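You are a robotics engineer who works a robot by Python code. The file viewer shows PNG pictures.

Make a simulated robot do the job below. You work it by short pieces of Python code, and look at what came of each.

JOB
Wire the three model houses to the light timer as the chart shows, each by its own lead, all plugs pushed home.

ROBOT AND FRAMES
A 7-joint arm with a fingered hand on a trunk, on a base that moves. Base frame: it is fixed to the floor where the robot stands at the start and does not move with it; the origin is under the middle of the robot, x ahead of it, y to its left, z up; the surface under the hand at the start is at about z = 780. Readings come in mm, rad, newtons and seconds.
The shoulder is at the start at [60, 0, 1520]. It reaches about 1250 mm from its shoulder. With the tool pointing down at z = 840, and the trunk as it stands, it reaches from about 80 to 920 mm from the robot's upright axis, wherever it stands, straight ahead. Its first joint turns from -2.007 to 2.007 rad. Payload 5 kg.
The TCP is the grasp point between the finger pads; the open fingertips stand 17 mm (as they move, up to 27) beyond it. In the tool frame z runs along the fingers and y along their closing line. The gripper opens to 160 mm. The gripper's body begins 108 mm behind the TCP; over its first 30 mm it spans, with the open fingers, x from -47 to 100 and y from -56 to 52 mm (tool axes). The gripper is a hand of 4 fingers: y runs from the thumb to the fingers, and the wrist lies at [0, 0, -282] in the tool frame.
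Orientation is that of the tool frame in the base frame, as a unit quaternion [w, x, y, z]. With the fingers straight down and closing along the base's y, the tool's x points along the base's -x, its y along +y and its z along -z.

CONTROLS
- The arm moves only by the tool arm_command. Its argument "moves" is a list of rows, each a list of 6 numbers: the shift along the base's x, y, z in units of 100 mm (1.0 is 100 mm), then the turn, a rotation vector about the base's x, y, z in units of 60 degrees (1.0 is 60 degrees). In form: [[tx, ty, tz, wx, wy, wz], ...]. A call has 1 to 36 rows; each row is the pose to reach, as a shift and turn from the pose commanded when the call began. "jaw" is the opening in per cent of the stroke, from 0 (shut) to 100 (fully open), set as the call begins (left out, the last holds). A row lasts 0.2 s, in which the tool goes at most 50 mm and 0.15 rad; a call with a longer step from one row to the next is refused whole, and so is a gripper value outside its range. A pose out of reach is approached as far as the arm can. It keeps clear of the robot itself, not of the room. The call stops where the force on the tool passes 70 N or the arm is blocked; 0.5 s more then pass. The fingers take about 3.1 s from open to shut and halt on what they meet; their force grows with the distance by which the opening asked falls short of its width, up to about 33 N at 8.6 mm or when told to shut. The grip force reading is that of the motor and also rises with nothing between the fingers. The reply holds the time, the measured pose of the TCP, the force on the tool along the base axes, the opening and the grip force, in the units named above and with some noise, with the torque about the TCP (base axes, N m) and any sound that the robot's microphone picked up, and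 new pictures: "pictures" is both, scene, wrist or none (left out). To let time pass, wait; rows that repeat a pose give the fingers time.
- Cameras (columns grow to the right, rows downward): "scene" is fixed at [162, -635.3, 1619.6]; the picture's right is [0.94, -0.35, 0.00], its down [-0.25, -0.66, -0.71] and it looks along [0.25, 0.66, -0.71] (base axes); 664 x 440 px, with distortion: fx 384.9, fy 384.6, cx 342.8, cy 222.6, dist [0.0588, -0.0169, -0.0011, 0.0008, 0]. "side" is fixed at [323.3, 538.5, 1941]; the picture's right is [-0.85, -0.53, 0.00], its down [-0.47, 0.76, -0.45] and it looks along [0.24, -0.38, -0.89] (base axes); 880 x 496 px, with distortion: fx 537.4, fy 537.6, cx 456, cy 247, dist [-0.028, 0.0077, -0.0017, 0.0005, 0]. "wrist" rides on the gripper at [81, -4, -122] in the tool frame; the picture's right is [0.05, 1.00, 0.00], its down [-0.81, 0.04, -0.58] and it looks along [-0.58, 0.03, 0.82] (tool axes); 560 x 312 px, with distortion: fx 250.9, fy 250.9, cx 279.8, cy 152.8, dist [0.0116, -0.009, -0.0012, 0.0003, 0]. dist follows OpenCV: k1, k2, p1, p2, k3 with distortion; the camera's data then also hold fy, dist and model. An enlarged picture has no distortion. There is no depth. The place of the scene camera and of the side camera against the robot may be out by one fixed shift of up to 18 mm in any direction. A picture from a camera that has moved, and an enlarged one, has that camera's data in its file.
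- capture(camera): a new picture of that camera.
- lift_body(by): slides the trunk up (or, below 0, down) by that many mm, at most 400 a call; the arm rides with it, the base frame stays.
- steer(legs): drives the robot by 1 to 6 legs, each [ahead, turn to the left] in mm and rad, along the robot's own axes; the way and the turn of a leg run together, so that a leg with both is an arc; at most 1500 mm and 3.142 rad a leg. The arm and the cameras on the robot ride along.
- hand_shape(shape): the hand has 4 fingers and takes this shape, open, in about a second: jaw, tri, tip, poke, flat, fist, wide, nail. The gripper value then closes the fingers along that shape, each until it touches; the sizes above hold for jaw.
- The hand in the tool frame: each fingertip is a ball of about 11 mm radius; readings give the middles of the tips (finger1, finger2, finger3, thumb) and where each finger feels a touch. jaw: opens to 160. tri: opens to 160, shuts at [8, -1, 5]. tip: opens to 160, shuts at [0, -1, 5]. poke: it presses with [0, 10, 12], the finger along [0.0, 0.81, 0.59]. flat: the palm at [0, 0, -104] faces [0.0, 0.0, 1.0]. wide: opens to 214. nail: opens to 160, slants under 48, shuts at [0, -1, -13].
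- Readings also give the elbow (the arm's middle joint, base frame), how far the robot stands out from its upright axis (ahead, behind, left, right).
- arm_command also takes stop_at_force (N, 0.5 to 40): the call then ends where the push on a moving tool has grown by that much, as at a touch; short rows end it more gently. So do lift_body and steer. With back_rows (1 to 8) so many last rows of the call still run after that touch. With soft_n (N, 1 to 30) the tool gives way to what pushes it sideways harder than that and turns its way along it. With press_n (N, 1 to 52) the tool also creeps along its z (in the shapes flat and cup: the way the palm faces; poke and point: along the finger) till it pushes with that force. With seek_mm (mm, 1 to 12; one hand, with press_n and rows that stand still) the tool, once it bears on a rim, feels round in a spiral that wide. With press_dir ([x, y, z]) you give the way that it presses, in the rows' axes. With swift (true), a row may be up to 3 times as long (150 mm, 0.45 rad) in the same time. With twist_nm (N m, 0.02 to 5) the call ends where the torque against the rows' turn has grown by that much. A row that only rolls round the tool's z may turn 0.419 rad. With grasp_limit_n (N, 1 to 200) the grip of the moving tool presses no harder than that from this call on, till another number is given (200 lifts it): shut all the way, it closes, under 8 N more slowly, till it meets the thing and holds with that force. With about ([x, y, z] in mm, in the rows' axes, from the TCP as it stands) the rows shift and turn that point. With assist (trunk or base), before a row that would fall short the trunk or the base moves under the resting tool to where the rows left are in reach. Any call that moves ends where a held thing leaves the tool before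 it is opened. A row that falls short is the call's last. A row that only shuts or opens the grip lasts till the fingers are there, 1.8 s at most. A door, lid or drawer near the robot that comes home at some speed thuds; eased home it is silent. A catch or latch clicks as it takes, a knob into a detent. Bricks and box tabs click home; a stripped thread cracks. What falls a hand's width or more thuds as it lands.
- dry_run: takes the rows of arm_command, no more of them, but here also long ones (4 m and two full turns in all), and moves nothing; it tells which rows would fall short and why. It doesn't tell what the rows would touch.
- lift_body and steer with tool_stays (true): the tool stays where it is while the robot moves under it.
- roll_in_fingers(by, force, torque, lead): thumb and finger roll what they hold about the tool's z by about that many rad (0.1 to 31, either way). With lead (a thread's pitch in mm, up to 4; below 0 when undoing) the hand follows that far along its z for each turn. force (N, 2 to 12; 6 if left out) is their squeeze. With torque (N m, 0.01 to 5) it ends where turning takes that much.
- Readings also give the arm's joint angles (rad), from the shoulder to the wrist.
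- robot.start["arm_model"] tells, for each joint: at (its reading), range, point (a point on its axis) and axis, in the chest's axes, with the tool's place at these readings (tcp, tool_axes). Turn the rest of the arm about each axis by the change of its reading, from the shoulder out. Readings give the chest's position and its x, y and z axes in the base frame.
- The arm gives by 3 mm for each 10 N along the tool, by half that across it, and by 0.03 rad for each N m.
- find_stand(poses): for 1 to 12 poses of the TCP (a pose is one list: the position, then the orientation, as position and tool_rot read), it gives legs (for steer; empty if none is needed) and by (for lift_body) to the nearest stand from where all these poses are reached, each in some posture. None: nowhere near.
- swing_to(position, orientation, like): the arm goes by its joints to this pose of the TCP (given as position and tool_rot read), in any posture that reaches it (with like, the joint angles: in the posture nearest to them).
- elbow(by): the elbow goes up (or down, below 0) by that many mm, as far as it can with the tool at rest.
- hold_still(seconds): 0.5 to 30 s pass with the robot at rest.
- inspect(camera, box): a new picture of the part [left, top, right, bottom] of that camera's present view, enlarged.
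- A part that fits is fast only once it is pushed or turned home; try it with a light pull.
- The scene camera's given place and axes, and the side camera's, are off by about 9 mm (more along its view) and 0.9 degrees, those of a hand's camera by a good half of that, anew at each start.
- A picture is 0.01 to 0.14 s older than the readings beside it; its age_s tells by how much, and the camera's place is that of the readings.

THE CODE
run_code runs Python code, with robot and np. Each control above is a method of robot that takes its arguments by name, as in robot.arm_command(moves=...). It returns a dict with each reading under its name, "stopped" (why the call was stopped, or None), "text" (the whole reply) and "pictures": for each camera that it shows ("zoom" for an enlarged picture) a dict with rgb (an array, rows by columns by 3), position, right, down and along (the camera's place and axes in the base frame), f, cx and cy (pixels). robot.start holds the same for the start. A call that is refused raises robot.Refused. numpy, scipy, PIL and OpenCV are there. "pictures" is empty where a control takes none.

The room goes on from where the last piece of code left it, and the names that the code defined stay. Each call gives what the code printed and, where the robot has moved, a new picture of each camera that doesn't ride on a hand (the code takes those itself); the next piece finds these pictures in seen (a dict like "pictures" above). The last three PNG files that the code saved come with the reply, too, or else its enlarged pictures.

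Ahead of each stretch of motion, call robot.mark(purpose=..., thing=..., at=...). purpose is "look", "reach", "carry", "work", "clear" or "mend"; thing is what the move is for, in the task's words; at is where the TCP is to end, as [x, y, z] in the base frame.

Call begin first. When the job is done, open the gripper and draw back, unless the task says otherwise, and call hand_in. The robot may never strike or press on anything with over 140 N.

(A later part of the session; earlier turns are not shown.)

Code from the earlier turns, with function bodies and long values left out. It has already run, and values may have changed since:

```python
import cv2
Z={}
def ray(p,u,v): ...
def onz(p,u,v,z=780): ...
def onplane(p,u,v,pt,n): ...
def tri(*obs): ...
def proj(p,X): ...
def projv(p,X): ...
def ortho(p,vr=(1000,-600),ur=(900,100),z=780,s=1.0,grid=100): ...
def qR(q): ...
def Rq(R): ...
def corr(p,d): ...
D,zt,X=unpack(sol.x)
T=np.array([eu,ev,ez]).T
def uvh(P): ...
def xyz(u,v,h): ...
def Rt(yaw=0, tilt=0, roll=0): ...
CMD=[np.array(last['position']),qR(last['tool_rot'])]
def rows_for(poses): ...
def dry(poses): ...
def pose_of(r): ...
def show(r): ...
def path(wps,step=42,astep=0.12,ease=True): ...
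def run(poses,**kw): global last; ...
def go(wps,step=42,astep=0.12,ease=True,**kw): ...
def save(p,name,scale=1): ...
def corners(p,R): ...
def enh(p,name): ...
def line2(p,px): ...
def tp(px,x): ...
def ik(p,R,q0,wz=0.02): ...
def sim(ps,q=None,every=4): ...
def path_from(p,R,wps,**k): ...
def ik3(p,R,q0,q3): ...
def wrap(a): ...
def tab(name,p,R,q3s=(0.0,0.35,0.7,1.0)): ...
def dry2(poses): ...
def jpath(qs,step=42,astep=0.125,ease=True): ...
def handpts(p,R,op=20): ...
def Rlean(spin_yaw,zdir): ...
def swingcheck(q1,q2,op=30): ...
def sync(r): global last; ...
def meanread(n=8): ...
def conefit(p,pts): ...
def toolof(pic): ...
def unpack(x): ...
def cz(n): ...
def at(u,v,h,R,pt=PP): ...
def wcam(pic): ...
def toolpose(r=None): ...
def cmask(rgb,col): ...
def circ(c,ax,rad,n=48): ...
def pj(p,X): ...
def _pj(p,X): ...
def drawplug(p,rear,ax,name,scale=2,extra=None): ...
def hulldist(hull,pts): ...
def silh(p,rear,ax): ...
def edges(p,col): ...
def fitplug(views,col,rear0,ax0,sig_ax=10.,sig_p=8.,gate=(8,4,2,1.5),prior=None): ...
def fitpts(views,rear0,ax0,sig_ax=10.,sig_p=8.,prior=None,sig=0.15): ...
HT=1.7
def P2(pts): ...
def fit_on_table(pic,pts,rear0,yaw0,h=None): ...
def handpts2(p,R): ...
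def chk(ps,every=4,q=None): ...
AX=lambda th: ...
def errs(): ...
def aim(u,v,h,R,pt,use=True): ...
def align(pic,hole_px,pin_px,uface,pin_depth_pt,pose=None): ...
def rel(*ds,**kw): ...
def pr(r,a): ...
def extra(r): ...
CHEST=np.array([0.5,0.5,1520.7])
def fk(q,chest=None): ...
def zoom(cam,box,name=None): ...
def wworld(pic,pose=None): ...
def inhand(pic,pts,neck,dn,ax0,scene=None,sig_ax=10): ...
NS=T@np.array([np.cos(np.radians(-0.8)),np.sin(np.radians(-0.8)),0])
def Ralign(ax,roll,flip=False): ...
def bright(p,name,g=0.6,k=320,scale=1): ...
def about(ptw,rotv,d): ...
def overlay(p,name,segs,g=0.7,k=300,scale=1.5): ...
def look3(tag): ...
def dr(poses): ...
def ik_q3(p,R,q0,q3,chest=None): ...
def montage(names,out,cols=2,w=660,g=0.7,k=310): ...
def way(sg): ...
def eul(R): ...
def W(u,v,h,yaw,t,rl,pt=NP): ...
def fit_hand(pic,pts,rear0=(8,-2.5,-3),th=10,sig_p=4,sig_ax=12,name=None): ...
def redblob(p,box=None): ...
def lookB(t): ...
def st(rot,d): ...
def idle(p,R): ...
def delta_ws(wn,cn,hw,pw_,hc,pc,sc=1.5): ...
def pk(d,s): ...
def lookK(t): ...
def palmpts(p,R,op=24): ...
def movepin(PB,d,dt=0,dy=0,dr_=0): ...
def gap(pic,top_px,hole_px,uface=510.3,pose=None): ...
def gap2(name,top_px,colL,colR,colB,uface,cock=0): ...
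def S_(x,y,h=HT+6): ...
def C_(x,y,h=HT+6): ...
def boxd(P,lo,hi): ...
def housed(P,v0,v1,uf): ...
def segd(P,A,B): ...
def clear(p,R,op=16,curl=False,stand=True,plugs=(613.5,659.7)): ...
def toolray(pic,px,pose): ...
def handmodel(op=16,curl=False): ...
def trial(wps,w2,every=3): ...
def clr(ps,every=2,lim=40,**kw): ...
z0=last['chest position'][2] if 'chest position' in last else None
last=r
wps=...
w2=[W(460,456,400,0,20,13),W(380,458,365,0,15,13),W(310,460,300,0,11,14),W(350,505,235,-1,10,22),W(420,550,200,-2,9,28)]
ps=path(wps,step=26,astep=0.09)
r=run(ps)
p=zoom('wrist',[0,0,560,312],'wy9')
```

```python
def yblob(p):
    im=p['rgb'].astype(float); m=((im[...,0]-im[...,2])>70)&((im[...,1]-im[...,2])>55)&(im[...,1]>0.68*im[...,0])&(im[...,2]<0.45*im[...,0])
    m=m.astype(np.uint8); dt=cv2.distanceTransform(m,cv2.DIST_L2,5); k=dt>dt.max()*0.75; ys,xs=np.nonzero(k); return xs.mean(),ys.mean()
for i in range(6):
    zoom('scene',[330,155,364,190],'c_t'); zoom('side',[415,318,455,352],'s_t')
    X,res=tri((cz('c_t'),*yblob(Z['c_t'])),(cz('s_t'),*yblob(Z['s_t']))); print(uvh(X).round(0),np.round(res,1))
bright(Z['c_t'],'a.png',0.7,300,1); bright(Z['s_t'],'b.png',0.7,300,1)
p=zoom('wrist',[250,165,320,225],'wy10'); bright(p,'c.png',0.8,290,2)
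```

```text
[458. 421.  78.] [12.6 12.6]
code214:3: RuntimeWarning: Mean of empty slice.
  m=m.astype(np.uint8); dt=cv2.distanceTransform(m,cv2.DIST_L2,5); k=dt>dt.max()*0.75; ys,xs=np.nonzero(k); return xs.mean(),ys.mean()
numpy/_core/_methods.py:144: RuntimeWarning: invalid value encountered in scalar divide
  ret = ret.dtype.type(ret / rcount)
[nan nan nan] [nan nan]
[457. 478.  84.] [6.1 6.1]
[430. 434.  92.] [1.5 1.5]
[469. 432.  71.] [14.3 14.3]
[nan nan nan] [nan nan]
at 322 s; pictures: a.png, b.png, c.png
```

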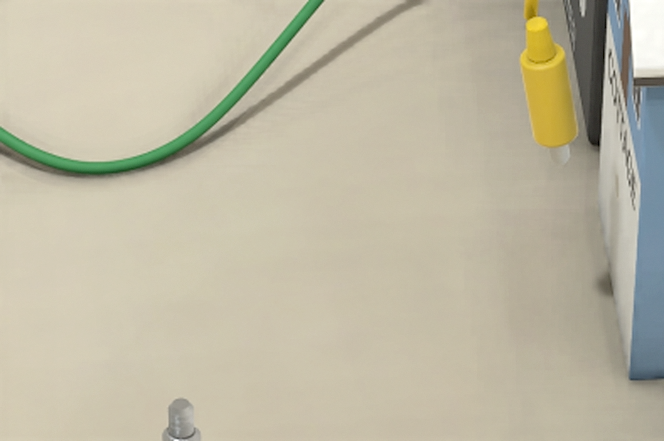

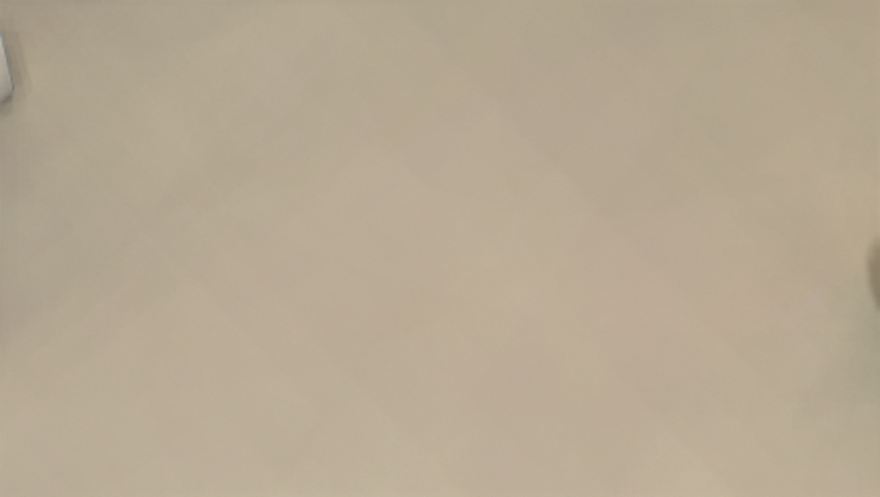

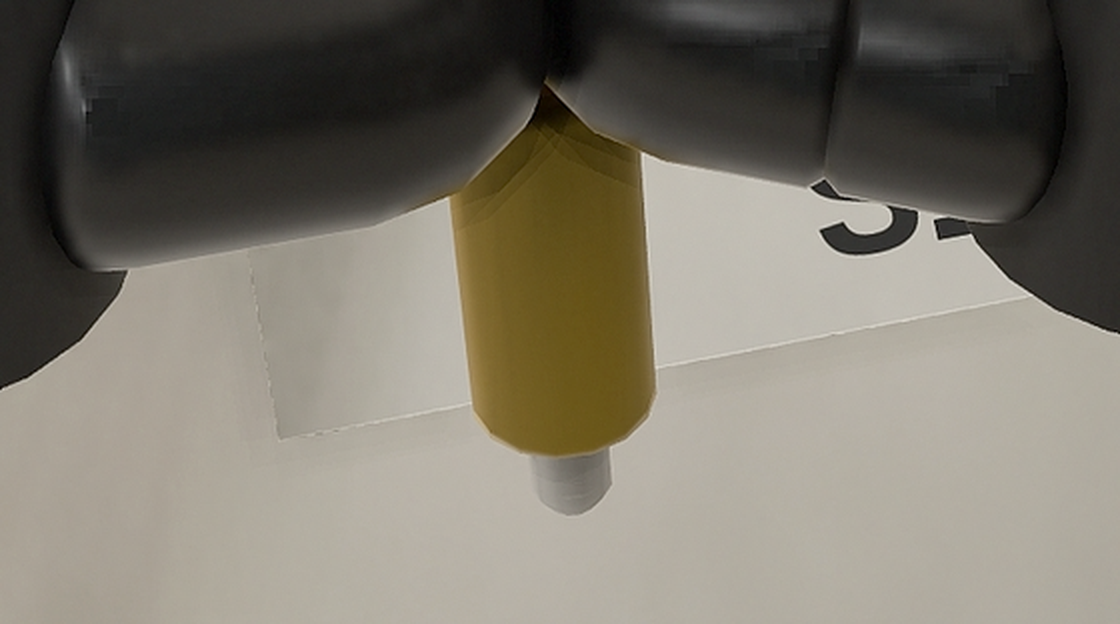

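```python
w2=[W(476,458,398,0,21,13),W(455,459,379,0,19,13),W(400,460,371,0,16,13),W(342,461,351,0,13,13),W(309,462,318,0,11,14),W(305,464,288,0,11,14)]
ps=path(w2,step=22,astep=0.09); print(len(ps)); clr(ps,every=1,lim=50,op=0,curl=True); print(dr(ps).split('\n')[0])
robot.mark(purpose='carry',thing='lay the free end of the yellow lead before the cottage',at=[float(x) for x in ps[-1][0]])
r=run(ps); print(extra(r))
p=zoom('scene',[290,90,400,200],'c_y11'); bright(p,'a.png',0.7,300,1.5)
p=zoom('side',[350,290,500,410],'s_y11'); bright(p,'b.png',0.7,300,1.3)
p=zoom('wrist',[0,0,560,312],'wy11'); bright(p,'c.png',0.8,290,2)
```

```text
14
every row is in reach
t 328.8 stop None uvh [305.4 466.6 286.5] F [-0.3  0.   0. ] Tq [ 0.01 -0.01  0.  ] open 0.0 ff 7.9 q [-0.126, 1.272, 0.668, 2.243, 0.768, -0.812, -1.676] elbow [490. 247. 921.]
   cmd-meas [ 0.2 -0.4 -1. ] [-0.13  0.02 -0.24]
['fingertips: [[29.7, 94.5, 5.0], [-0.1, 8.9, -11.2], [-29.6, 94.9, 4.8], [0.0, -12.5, -14.0]]', 'touch: [-, [-2.9, 0.8, -4.5], -, [-1.4, -3.3, -3.7]]', 'stops so far: 1']
at 329 s; pictures: scene, side, a.png, b.png, c.png
```

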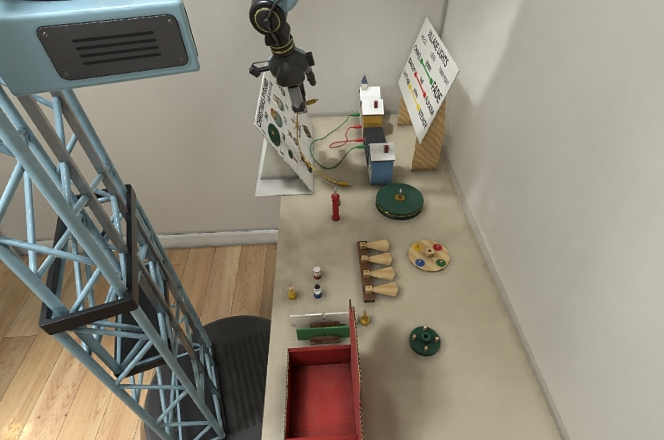

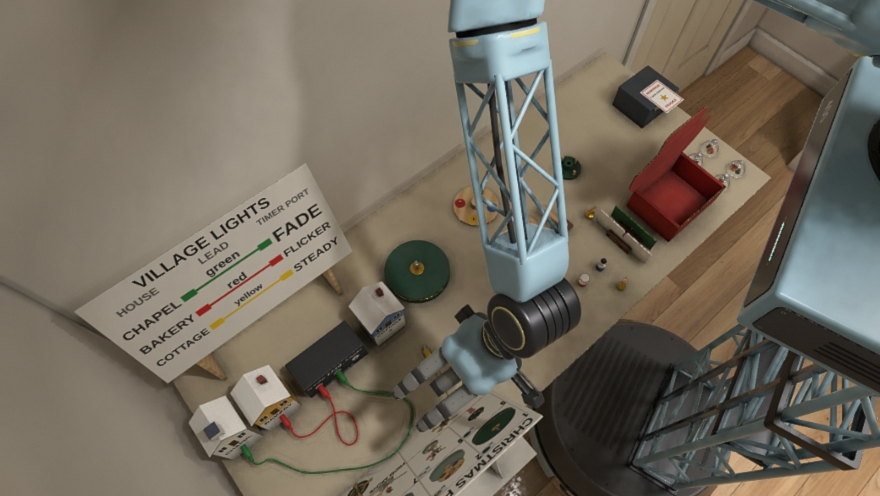

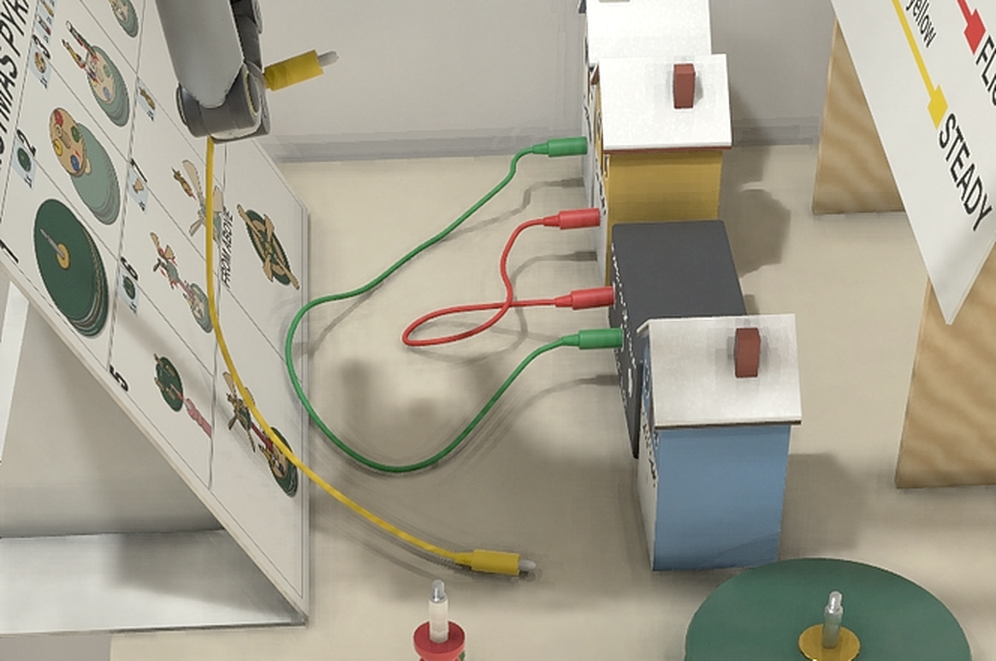

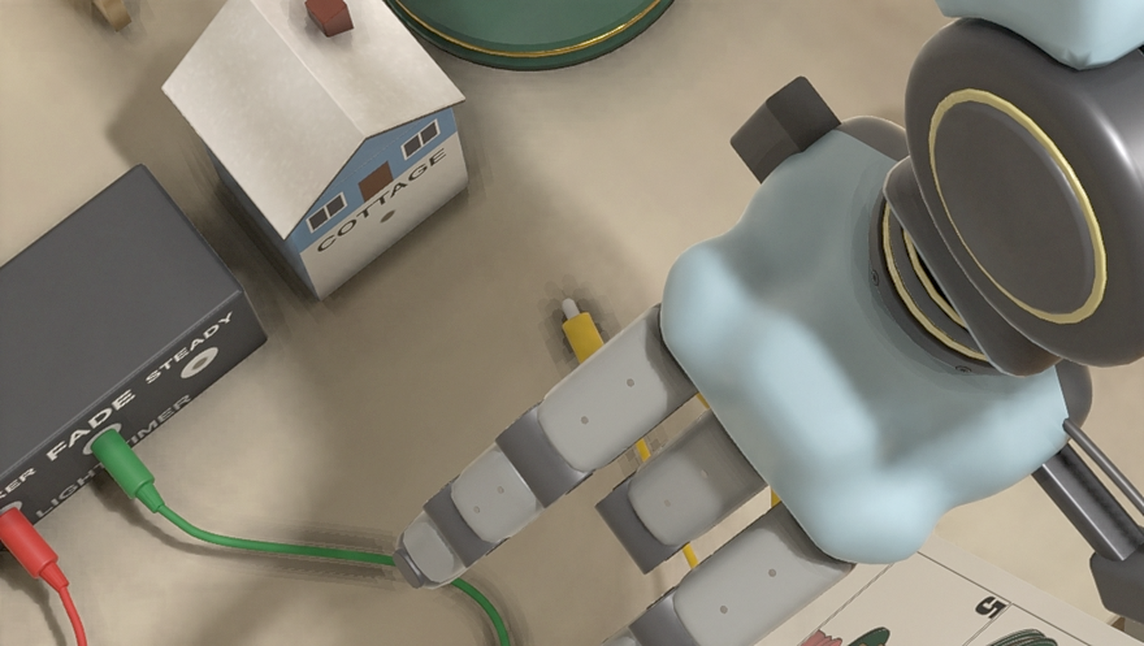

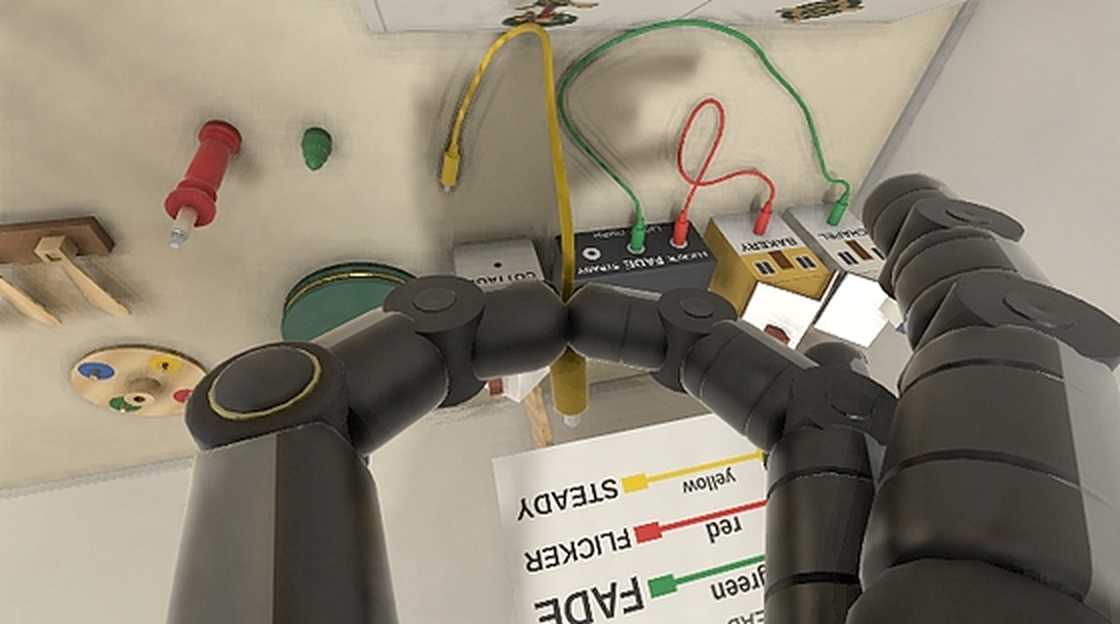

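```python
c=cz('c_y11'); print('y2 rear',uvh(onz(c,472/1.5,560/1.5,zt+HT+6)).round(1),'front',uvh(onz(c,518/1.5,565/1.5,zt+HT+6)).round(1))
PBy=np.array([-43.3,4.3,-7.0]); GPy=np.array([-4.0,-1.0,-4.0]); AXy=(PBy-GPy)/np.linalg.norm(PBy-GPy)
HS=xyz(510.0,567.5,37.5)
out=[]
for rl in (20,26,30,34,38,42):
    for yw in (-8,-4,0,4):
        for tl in (0,3,6,9,12):
            R=Rt(yw,tl,rl); p=HS+NS*0.5-R@PBy
            d=clear(p,R,op=0,curl=True); m=min(d['timer'],d['cottage'],d['plug613'],d['table'])
            ck=np.degrees(np.arccos((R@AXy)@NS))
            ph=HS-NS*32.3-R@GPy; dh=clear(ph,R,op=0,curl=True); mh=min(dh['timer'],dh['cottage'],dh['plug613'],dh['table'])
            if m>=1: out.append((round(ck,1),rl,yw,tl,m,mh,{k:d[k] for k in ('timer','cottage','plug613','table')}))
for o in sorted(out,key=lambda o:o[0])[:16]: print(o)
print([o[:6] for o in sorted(out,key=lambda o:o[0]) if o[5]>=2][:10])
```

```text
y2 rear [408.1 444.2   7.7] front [433.4 437.8   7.7]
(np.float64(9.2), 30, 0, 0, 1.0, -5.0, {'timer': 2.0, 'cottage': 1.0, 'plug613': 23.0, 'table': 10.0})
(np.float64(9.3), 20, 0, 0, 2.0, -5.0, {'timer': 2.0, 'cottage': 4.0, 'plug613': 16.0, 'table': 18.0})
(np.float64(9.3), 26, 0, 0, 2.0, -5.0, {'timer': 2.0, 'cottage': 4.0, 'plug613': 20.0, 'table': 13.0})
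(np.float64(10.9), 26, 0, 3, 1.0, -5.0, {'timer': 1.0, 'cottage': 10.0, 'plug613': 18.0, 'table': 11.0})
(np.float64(10.9), 30, 0, 3, 1.0, -5.0, {'timer': 1.0, 'cottage': 5.0, 'plug613': 20.0, 'table': 8.0})
(np.float64(11.0), 20, 0, 3, 1.0, -5.0, {'timer': 1.0, 'cottage': 10.0, 'plug613': 14.0, 'table': 16.0})
(np.float64(12.8), 30, 4, 3, 1.0, -3.0, {'timer': 7.0, 'cottage': 1.0, 'plug613': 23.0, 'table': 8.0})
(np.float64(13.0), 26, 0, 6, 1.0, -5.0, {'timer': 1.0, 'cottage': 14.0, 'plug613': 16.0, 'table': 9.0})
(np.float64(13.0), 30, 0, 6, 1.0, -5.0, {'timer': 1.0, 'cottage': 8.0, 'plug613': 18.0, 'table': 6.0})
(np.float64(13.1), 20, 0, 6, 1.0, -5.0, {'timer': 1.0, 'cottage': 15.0, 'plug613': 12.0, 'table': 14.0})
(np.float64(13.1), 26, 4, 3, 4.0, -2.0, {'timer': 7.0, 'cottage': 4.0, 'plug613': 20.0, 'table': 11.0})
(np.float64(13.4), 20, 4, 3, 4.0, -1.0, {'timer': 7.0, 'cottage': 4.0, 'plug613': 17.0, 'table': 16.0})
(np.float64(14.2), 30, 4, 6, 5.0, 1.0, {'timer': 6.0, 'cottage': 5.0, 'plug613': 21.0, 'table': 6.0})
(np.float64(14.5), 26, 4, 6, 7.0, 1.0, {'timer': 7.0, 'cottage': 10.0, 'plug613': 18.0, 'table': 9.0})
(np.float64(15.0), 20, 4, 6, 7.0, 1.0, {'timer': 7.0, 'cottage': 10.0, 'plug613': 15.0, 'table': 14.0})
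(np.float64(16.1), 30, 4, 9, 4.0, 1.0, {'timer': 6.0, 'cottage': 8.0, 'plug613': 18.0, 'table': 4.0})
[]
at 329 s; pictures: none, as the robot has not moved
```

```python
SH=np.array([-8.5,-1.5,-4.0])
for name,H0,plugs in (('steady',xyz(510.0,567.5,37.5),(613.5,659.7)),('cottage',xyz(509.3,477,37.5),(567.5,613.5))):
    print(name)
    for rl in (14,18,22,26,30,36,40):
        o=[]
        for yw in range(-2,11,1):
            for tl in range(2,26,1):
                R=Rt(yw,tl,rl); ph=H0-NS*26-R@SH; d=clear(ph,R,op=0,curl=True,plugs=plugs); d.pop('stand')
                if min(d.values())>=2:
                    a=R.T@NS; o.append((round(np.degrees(np.arccos(-a[0])),1),yw,tl,'skew',round(np.degrees(a[1]),1),'th',round(np.degrees(a[2]),1),{k:v for k,v in d.items() if v<8})); break
        print(rl,sorted(o,key=lambda x:x[0])[:1])
```

```text
steady
14 [(np.float64(9.1), 6, 8, 'skew', np.float64(-6.6), 'th', np.float64(6.3), {'timer': 3.0, 'plug659': 2.0})]
18 [(np.float64(7.5), 6, 6, 'skew', np.float64(-6.5), 'th', np.float64(3.9), {'timer': 3.0, 'cottage': 3.0, 'plug659': 7.0})]
22 [(np.float64(7.7), 6, 7, 'skew', np.float64(-6.3), 'th', np.float64(4.4), {'timer': 2.0, 'cottage': 2.0})]
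26 [(np.float64(7.9), 6, 8, 'skew', np.float64(-6.1), 'th', np.float64(5.0), {'timer': 2.0, 'cottage': 3.0})]
30 [(np.float64(7.5), 6, 8, 'skew', np.float64(-5.9), 'th', np.float64(4.6), {'timer': 2.0, 'cottage': 4.0})]
36 [(np.float64(6.1), 1, 7, 'skew', np.float64(-1.5), 'th', np.float64(5.9), {'timer': 2.0, 'cottage': 2.0})]
40 [(np.float64(15.9), 1, 17, 'skew', np.float64(-1.4), 'th', np.float64(15.6), {'table': 6.0, 'cottage': 2.0})]
cottage
14 [(np.float64(7.9), 5, 7, 'skew', np.float64(-5.6), 'th', np.float64(5.6), {'timer': 2.0, 'cottage': 6.0, 'plug567': 2.0})]
18 [(np.float64(7.6), 5, 7, 'skew', np.float64(-5.5), 'th', np.float64(5.2), {'timer': 2.0, 'cottage': 2.0})]
22 [(np.float64(9.0), 6, 9, 'skew', np.float64(-6.3), 'th', np.float64(6.4), {'timer': 3.0, 'cottage': 3.0})]
26 [(np.float64(8.6), 6, 9, 'skew', np.float64(-6.1), 'th', np.float64(6.0), {'timer': 3.0, 'cottage': 2.0})]
30 [(np.float64(8.8), 6, 10, 'skew', np.float64(-5.9), 'th', np.float64(6.5), {'timer': 3.0, 'cottage': 2.0})]
36 [(np.float64(8.9), 6, 11, 'skew', np.float64(-5.5), 'th', np.float64(6.9), {'timer': 7.0, 'cottage': 2.0})]
40 [(np.float64(9.2), 6, 12, 'skew', np.float64(-5.2), 'th', np.float64(7.6), {'table': 7.0, 'cottage': 2.0})]
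at 329 s; pictures: none, as the robot has not moved
```

```python
Re=Rt(0.3,0.5,20)
pre=(HS-NS*14-Re@PBy,Re)
w3=[W(345,500,215,0,8,16),W(400,545,115,0,4,19),(pre[0]+T@np.array([-14,-2,14.]),Re),pre]
ps=path(w3,step=30,astep=0.09); chk(ps,every=2); clr(ps,every=1,lim=25,op=0,curl=True)
Rh=Rt(7,8,20); home=(HS-NS*26-Rh@SH,Rh)
print(dr(ps+[home]))
q=chk([home]*3,q=chk(ps,every=100))
```

```text
0 [312. 472. 274.] [-0.12  1.28  0.66  2.22  0.77 -0.79 -1.69] 0.0 u 188.0 352.0 elb [492. 243. 909.]
2 [338. 496. 226.] [-0.11  1.36  0.63  2.09  0.72 -0.7  -1.73] 0.0 u 218.0 378.0 elb [502. 241. 868.]
4 [364. 520. 178.] [-0.11  1.44  0.6   1.95  0.7  -0.6  -1.78] 0.0 u 249.0 405.0 elb [506. 242. 827.]
6 [391. 542. 130.] [-0.12  1.52  0.57  1.79  0.69 -0.49 -1.83] 0.0 u 279.0 432.0 elb [505. 245. 786.]
8 [418. 556.  79.] [-0.14  1.6   0.52  1.62  0.7  -0.34 -1.87] 0.0 u 312.0 461.0 elb [498. 253. 747.]
10 [445. 565.  36.] [-0.19  1.66  0.45  1.46  0.74 -0.19 -1.9 ] 0.0 u 344.0 498.0 elb [485. 269. 716.]
11 [453. 566.  29.] [-0.2   1.67  0.43  1.43  0.75 -0.17 -1.9 ] 0.0 u 352.0 506.0 elb [482. 272. 711.]
10 [445. 565.  36.] {'timer': 24.0, 'plug659': 14.0}
11 [453. 566.  29.] {'table': 18.0, 'timer': 17.0, 'cottage': 19.0, 'plug613': 18.0, 'plug659': 5.0}
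every row is in reach
fingertips at the last pose, as now bent (base frame): [[611.0, 498.0, 836.0], [623.0, 407.0, 825.0], [669.0, 485.0, 844.0], [619.0, 387.0, 821.0]]
0 [312. 472. 274.] [-0.12  1.28  0.66  2.22  0.77 -0.79 -1.69] 0.0 u 188.0 352.0 elb [492. 243. 909.]
11 [453. 566.  29.] [-0.2   1.67  0.43  1.43  0.75 -0.17 -1.9 ] 0.0 u 352.0 506.0 elb [482. 272. 711.]
0 [476. 570.  33.] [-0.18  1.67  0.46  1.44  0.64 -0.27 -1.93] 0.0 u 362.0 517.0 elb [486. 264. 708.]
2 [476. 570.  33.] [-0.18  1.67  0.46  1.44  0.64 -0.27 -1.93] 0.0 u 362.0 517.0 elb [486. 264. 708.]
at 329 s; pictures: scene, side
```

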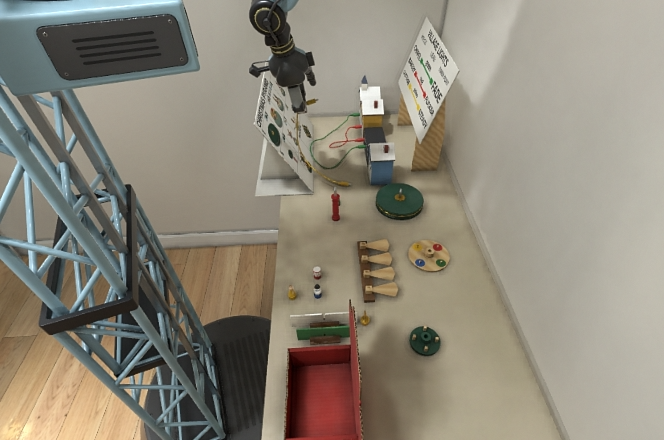

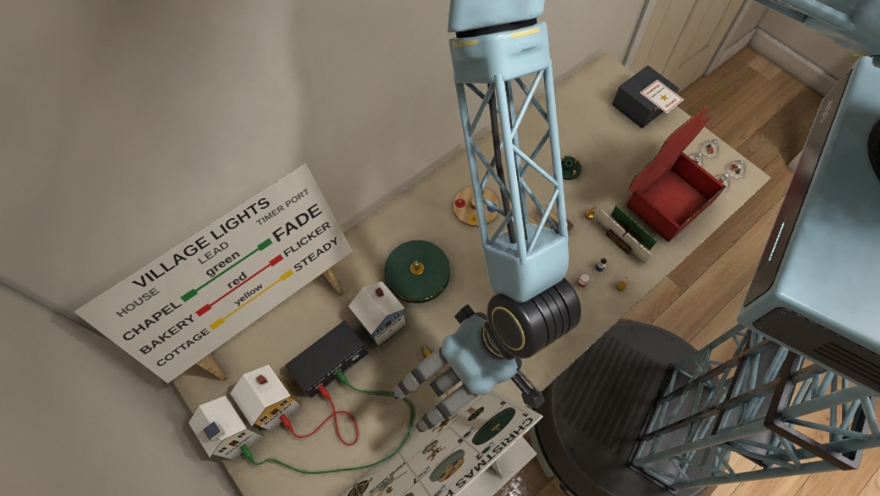

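```python
Re=Rt(0.3,0.5,23)
pre=(HS-NS*13-Re@PBy+T@np.array([0,0.8,0.8]),Re)
w3=[W(345,500,215,0,8,17),W(400,545,115,0,4,21),(pre[0]+T@np.array([-14,-2,16.]),Re),pre]
ps=path(w3,step=24,astep=0.09); print(dr(ps).split('\n')[0]); clr(ps,every=1,lim=15,op=0,curl=True)
robot.mark(purpose='carry',thing='yellow lead plug to STEADY socket',at=[float(x) for x in ps[-1][0]])
r=run(ps); print(extra(r))
p=zoom('wrist',[250,185,310,225],'wy12'); bright(p,'a.png',0.7,320,2)
p=zoom('scene',[338,138,378,170],'c_y12'); bright(p,'b.png',0.7,300,1.5)
p=zoom('scene',[295,110,395,200],'c_y13'); bright(p,'c.png',0.7,300,1.5)
```

```text
every row is in reach
14 [454. 567.  30.] {'plug659': 10.0}
t 332.3 stop None uvh [455.5 570.2  30. ] F [0.5 0.3 0.8] Tq [-0.03  0.01  0.01] open 0.0 ff 8.2 q [-0.133, 1.705, 0.492, 1.426, 0.62, -0.185, -1.868] elbow [494. 238. 696.]
   cmd-meas [-1.7 -3.  -0.2] [-0.19 -0.15 -0.11]
['fingertips: [[29.7, 94.5, 5.0], [-0.1, 8.9, -11.2], [-29.7, 92.9, 5.1], [0.0, -11.9, -12.4]]', 'touch: [-, [-2.5, 0.9, -4.7], -, [-1.9, -3.1, -4.5]]', 'stops so far: 1']
at 332 s; pictures: scene, side, a.png, b.png, c.png
```

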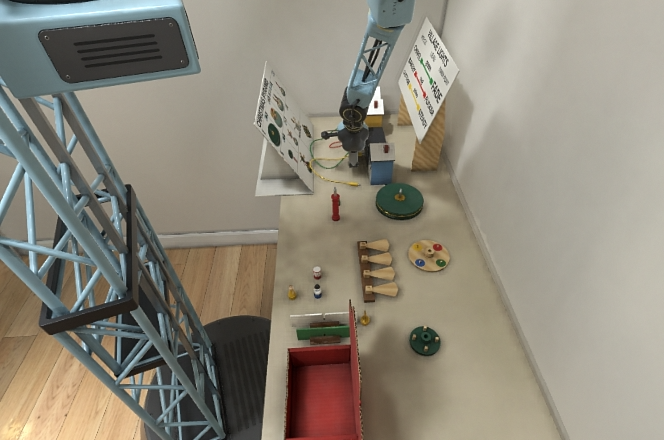

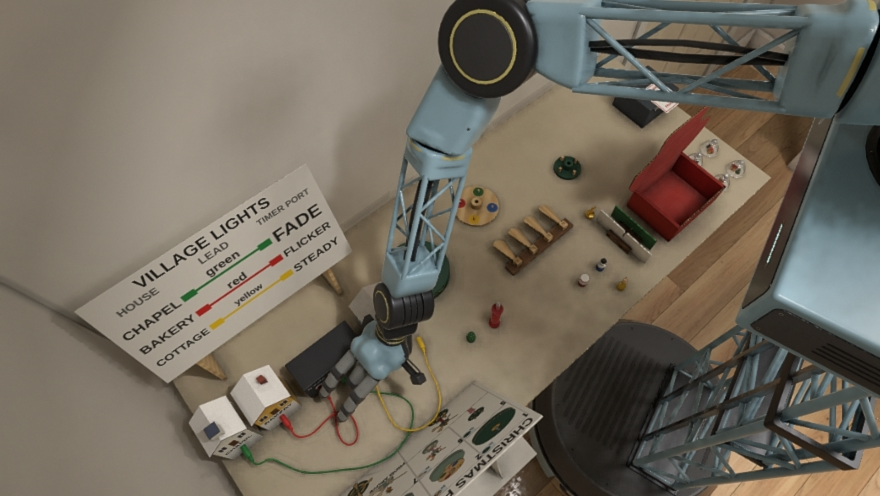

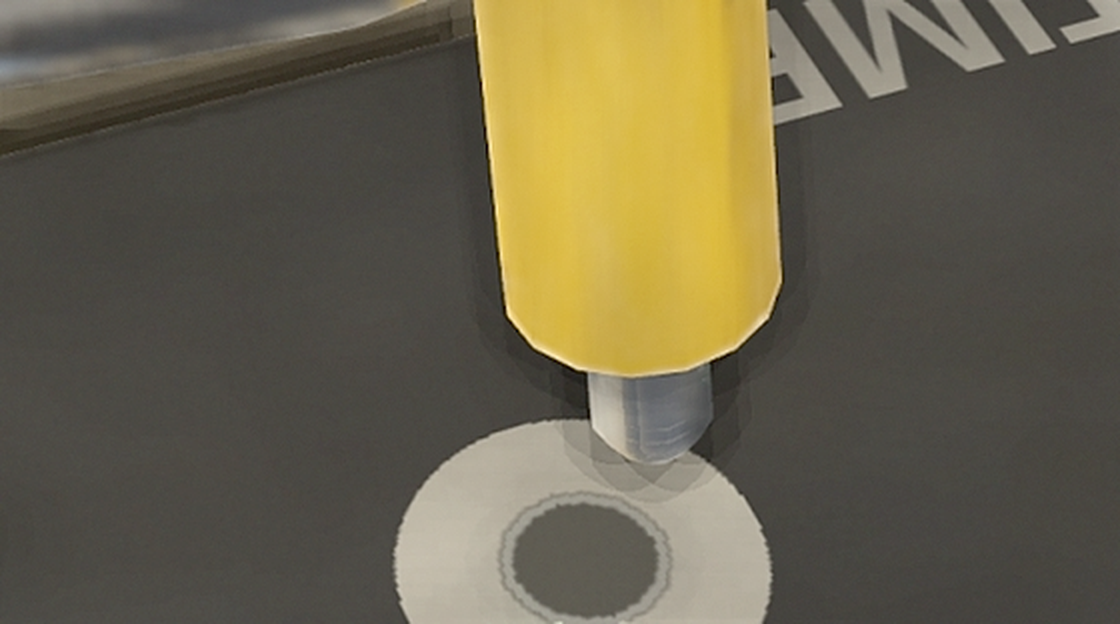

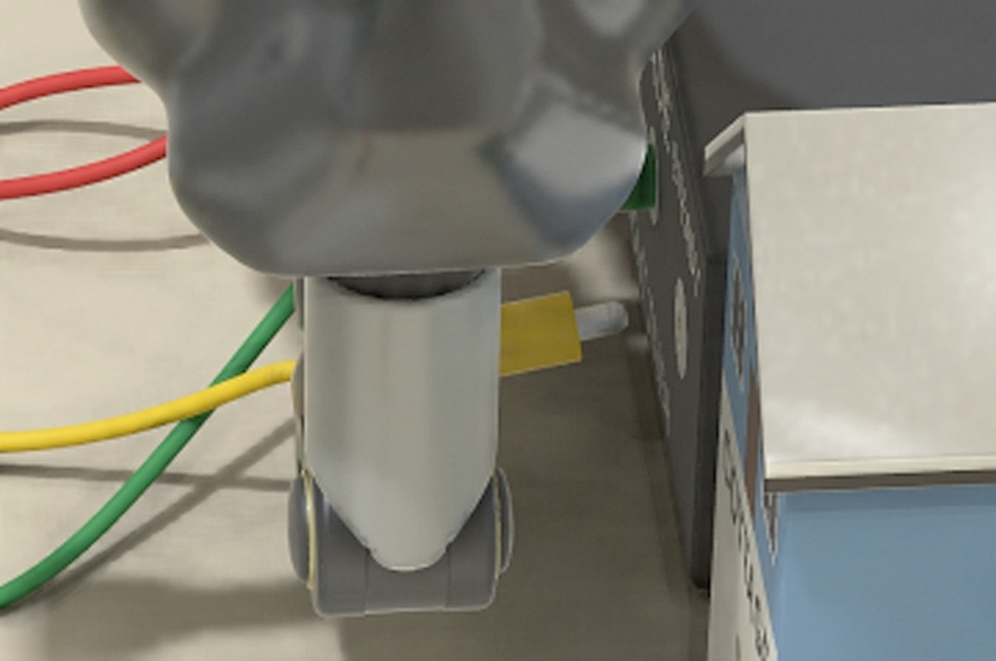

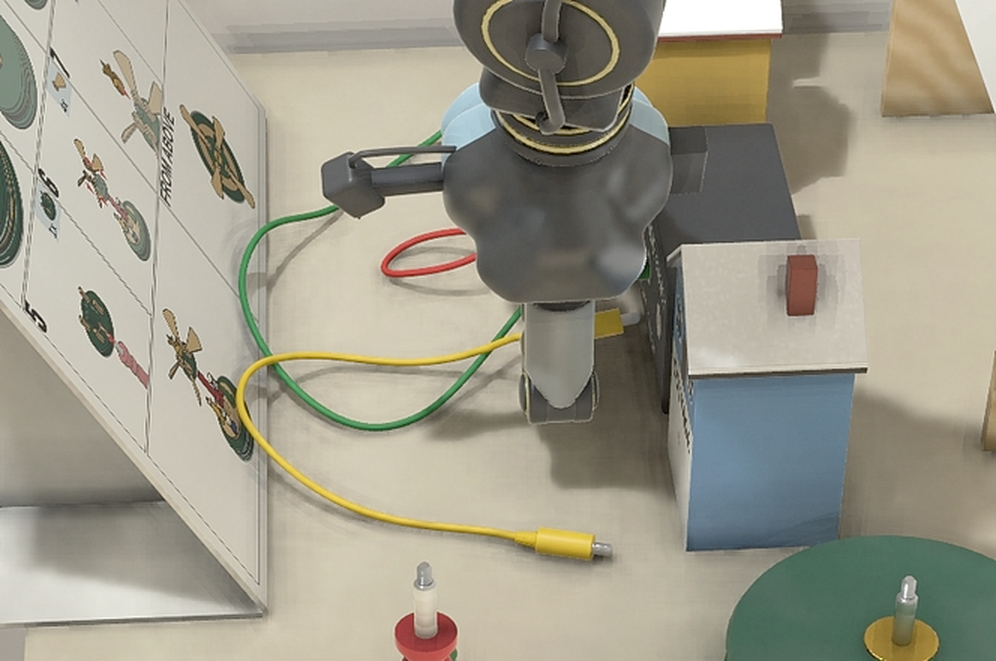

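```python
d=delta_ws('wy12','c_y12',(585,558),(652,402),(681,328),(610,318))
p,R=toolpose(); w=wworld(Z['wy12']); c_=cz('c_y12')
H_,_=tri((w,*P2((585,558))),(c_,681/1.5,328/1.5)); Pn,_=tri((w,*P2((652,402))),(c_,610/1.5,318/1.5))
PBy=R.T@(Pn-p); print('pin in tool',PBy.round(1),eul(R))
hole,pin=align(Z['wy12'],(585,558),(652,402),uvh(H_)[0],PBy)
print(clear(p+T@d+NS*0.7,R,op=0,curl=True))
p=zoom('side',[300,365,360,415],'s_y12'); bright(p,'a.png',0.7,300,1.3)
```

```text
hole [510.5 568.3  35. ] [1.4 1.4] pin [498.5 569.7  36.9] [1.5 1.5] delta [12.1 -1.4 -2. ]
pin in tool [-44.    2.5  -5.5] [ 0.35 23.13  0.32]
hole [510.5 568.8  36.4] pin ball [499.1 570.5  38.1] tool [-44.6   3.7  -6.3] delta [11.5 -1.7 -1.7]
{'table': 15.0, 'timer': 2.0, 'cottage': 4.0, 'bakery': 45.0, 'column': 172.0, 'tree': 132.0, 'disc': 102.0, 'stand': 102.0, 'plug613': 17.0, 'plug659': 8.0}
at 332 s; pictures: a.png
```

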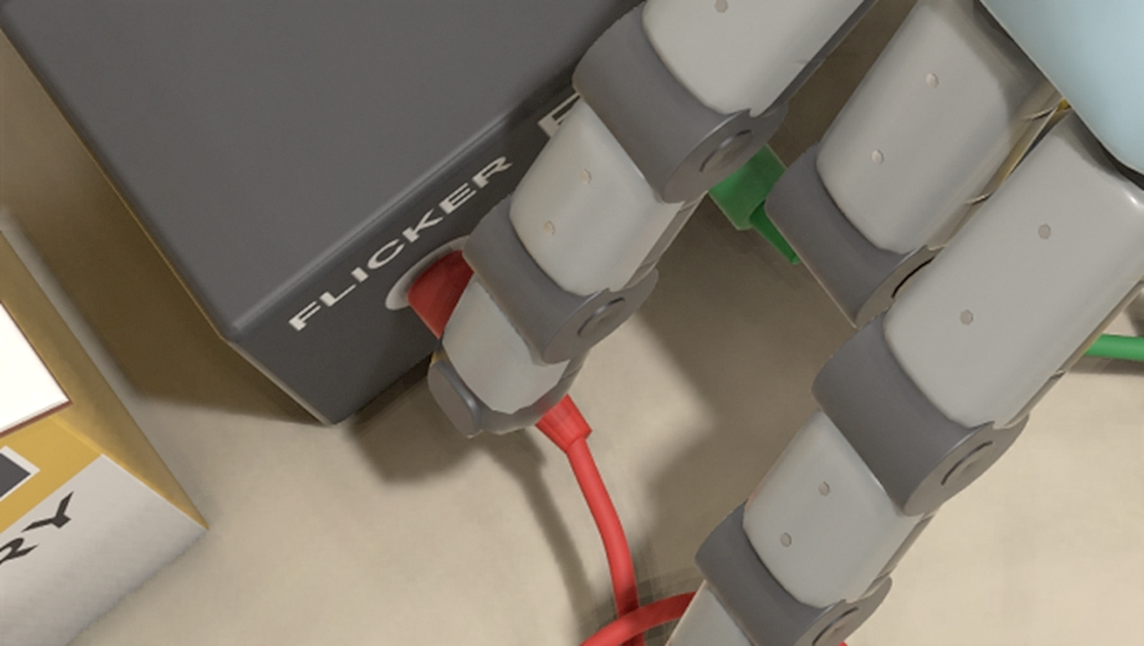

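```python
PBy=np.array([-44.3,3.2,-5.9])
t1=movepin(PBy,(7.2,-1.3,-1.85))
robot.mark(purpose='carry',thing='yellow lead plug to STEADY socket',at=[float(x) for x in t1[0]])
r=go([t1],step=3.5); print(extra(r))
p=zoom('wrist',[250,185,310,225],'wy14'); bright(p,'a.png',0.7,320,2)
p=zoom('scene',[338,138,378,170],'c_y14'); bright(p,'b.png',0.7,300,1.5)
```

```text
t 333.2 stop None uvh [461.  566.   28.1] F [-0.6 -0.6  0.2] Tq [0.03 0.04 0.  ] open 0.0 ff 8.3 q [-0.129, 1.707, 0.485, 1.417, 0.616, -0.175, -1.868] elbow [495. 241. 701.]
   cmd-meas [-0.1 -0.2 -0.1] [-0.18 -0.13 -0.22]
['fingertips: [[29.7, 94.5, 5.0], [-0.1, 8.9, -11.2], [-30.2, 93.6, 4.5], [0.0, -11.9, -12.4]]', 'touch: [-, [-3.1, 0.7, -3.7], -, [-2.0, -3.1, -4.0]]', 'stops so far: 1']
at 333 s; pictures: scene, side, a.png, b.png
```

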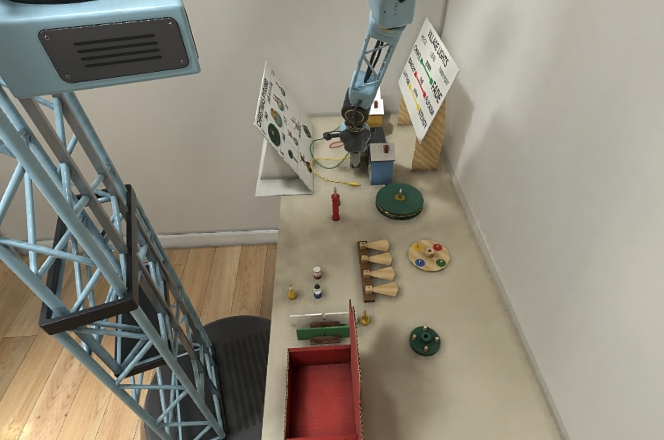

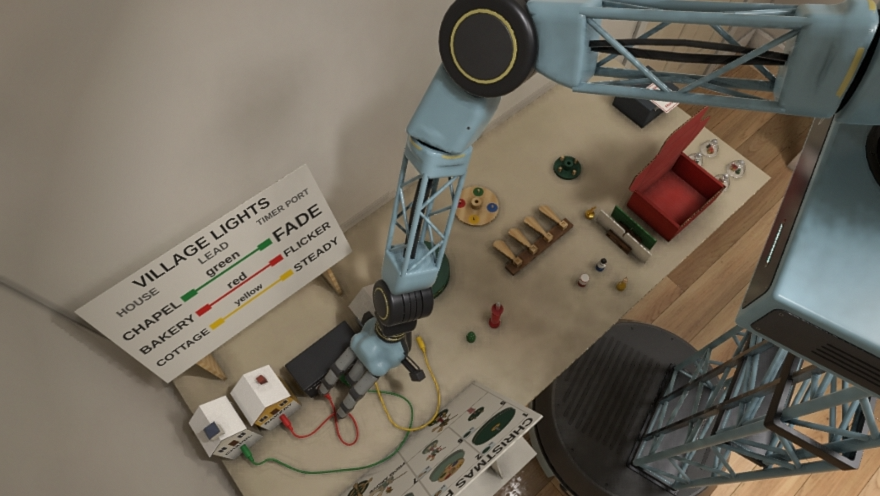

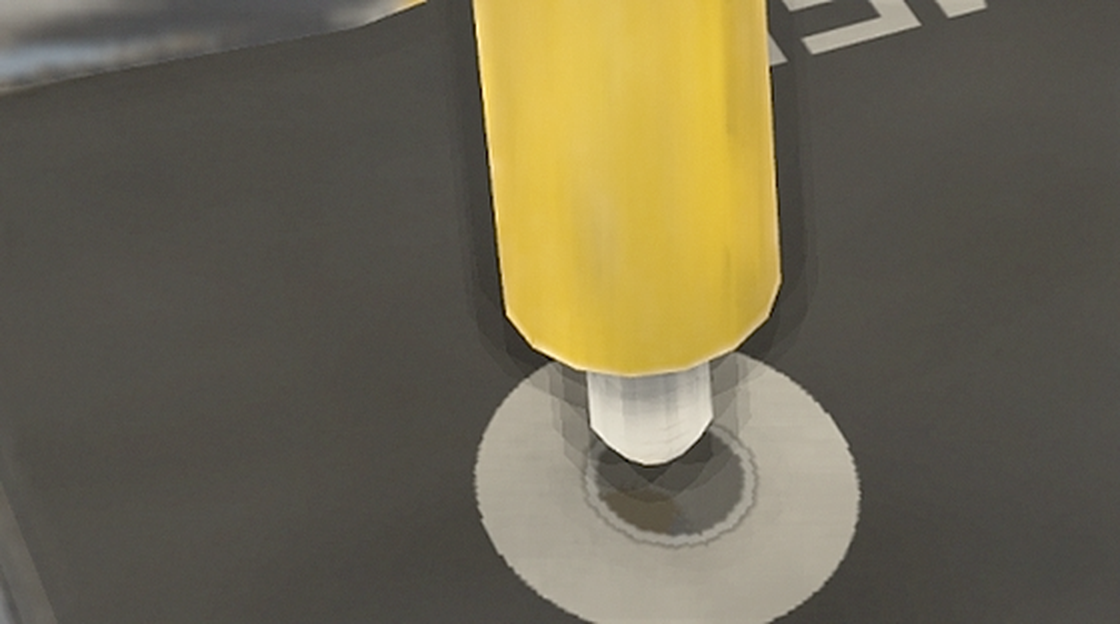

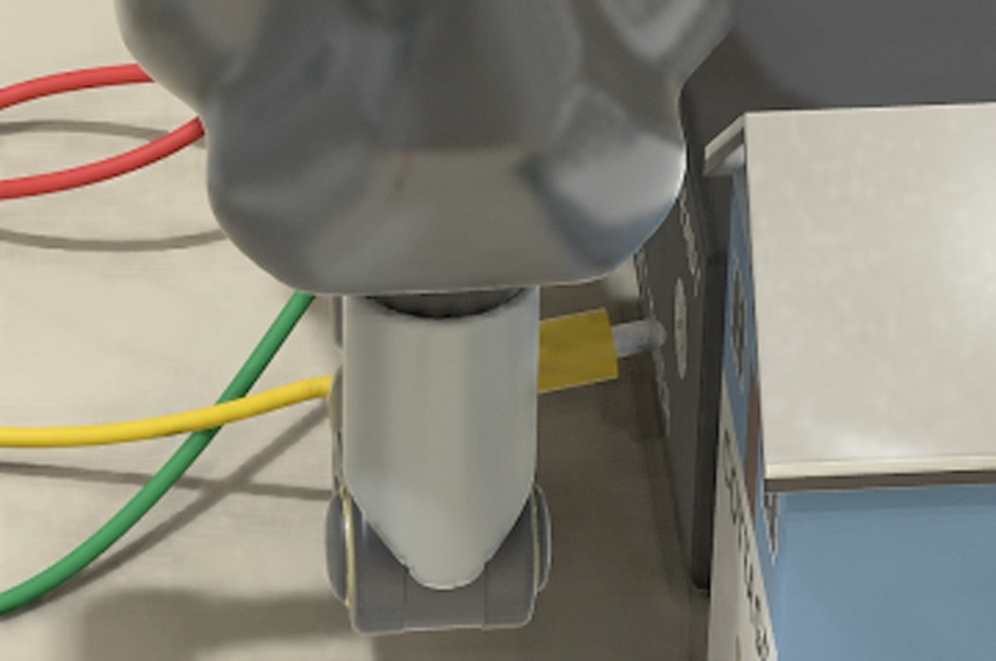

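```python
d=delta_ws('wy14','c_y14',(671,483),(651,402),(681,328),(648,335))
hole,pin=align(Z['wy14'],(671,483),(651,402),510.3,PBy)
d2=T.T@(hole-pin); dd=(d+d2)/2; print(dd.round(1))
p0,R0=CMD
ds=[(1.2,dd[1]*0.9,dd[2]*0.9),(3.0,dd[1],dd[2]),(4.8,dd[1],dd[2]),(6.4,dd[1],dd[2]),(dd[0]+2.0,dd[1],dd[2])]
ps=[(p0+T@np.array(x),R0) for x in ds]
robot.mark(purpose='work',thing='yellow lead plug into STEADY socket',at=[float(x) for x in ps[-1][0]])
r=run(ps); print(extra(r))
p=zoom('wrist',[250,185,310,225],'wy15'); bright(p,'a.png',0.7,320,2)
p=zoom('scene',[338,138,378,170],'c_y15'); bright(p,'b.png',0.7,300,1.5)
p=zoom('side',[300,365,360,415],'s_y15'); bright(p,'c.png',0.7,300,1.3)
```

```text
hole [510.3 567.5  35.2] [1. 1.] pin [504.5 566.1  35.1] [1.1 1.1] delta [5.8 1.4 0.1]
hole [510.3 567.8  36.3] pin ball [505.  566.6  35.9] tool [-44.6   3.7  -6.3] delta [5.3 1.2 0.4]
[5.6 1.3 0.2]
t 334.7 stop None uvh [465.9 566.2  28.6] F [-4.7 -0.2 -0.4] Tq [ 0.   -0.01  0.  ] open 0.0 ff 18.3 q [-0.134, 1.705, 0.473, 1.401, 0.62, -0.154, -1.864] elbow [492. 243. 698.]
   cmd-meas [ 2.6  1.  -0.4] [-0.05 -0.01 -0.3 ]
['fingertips: [[30.3, 95.6, 5.8], [-0.1, 8.9, -11.2], [-30.2, 93.6, 4.5], [-0.4, -11.1, -13.0]]', 'touch: [-, [-3.8, 1.0, -4.2], -, [-2.0, -2.8, -3.9]]', 'stops so far: 1']
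at 335 s; pictures: scene, side, a.png, b.png, c.png
```

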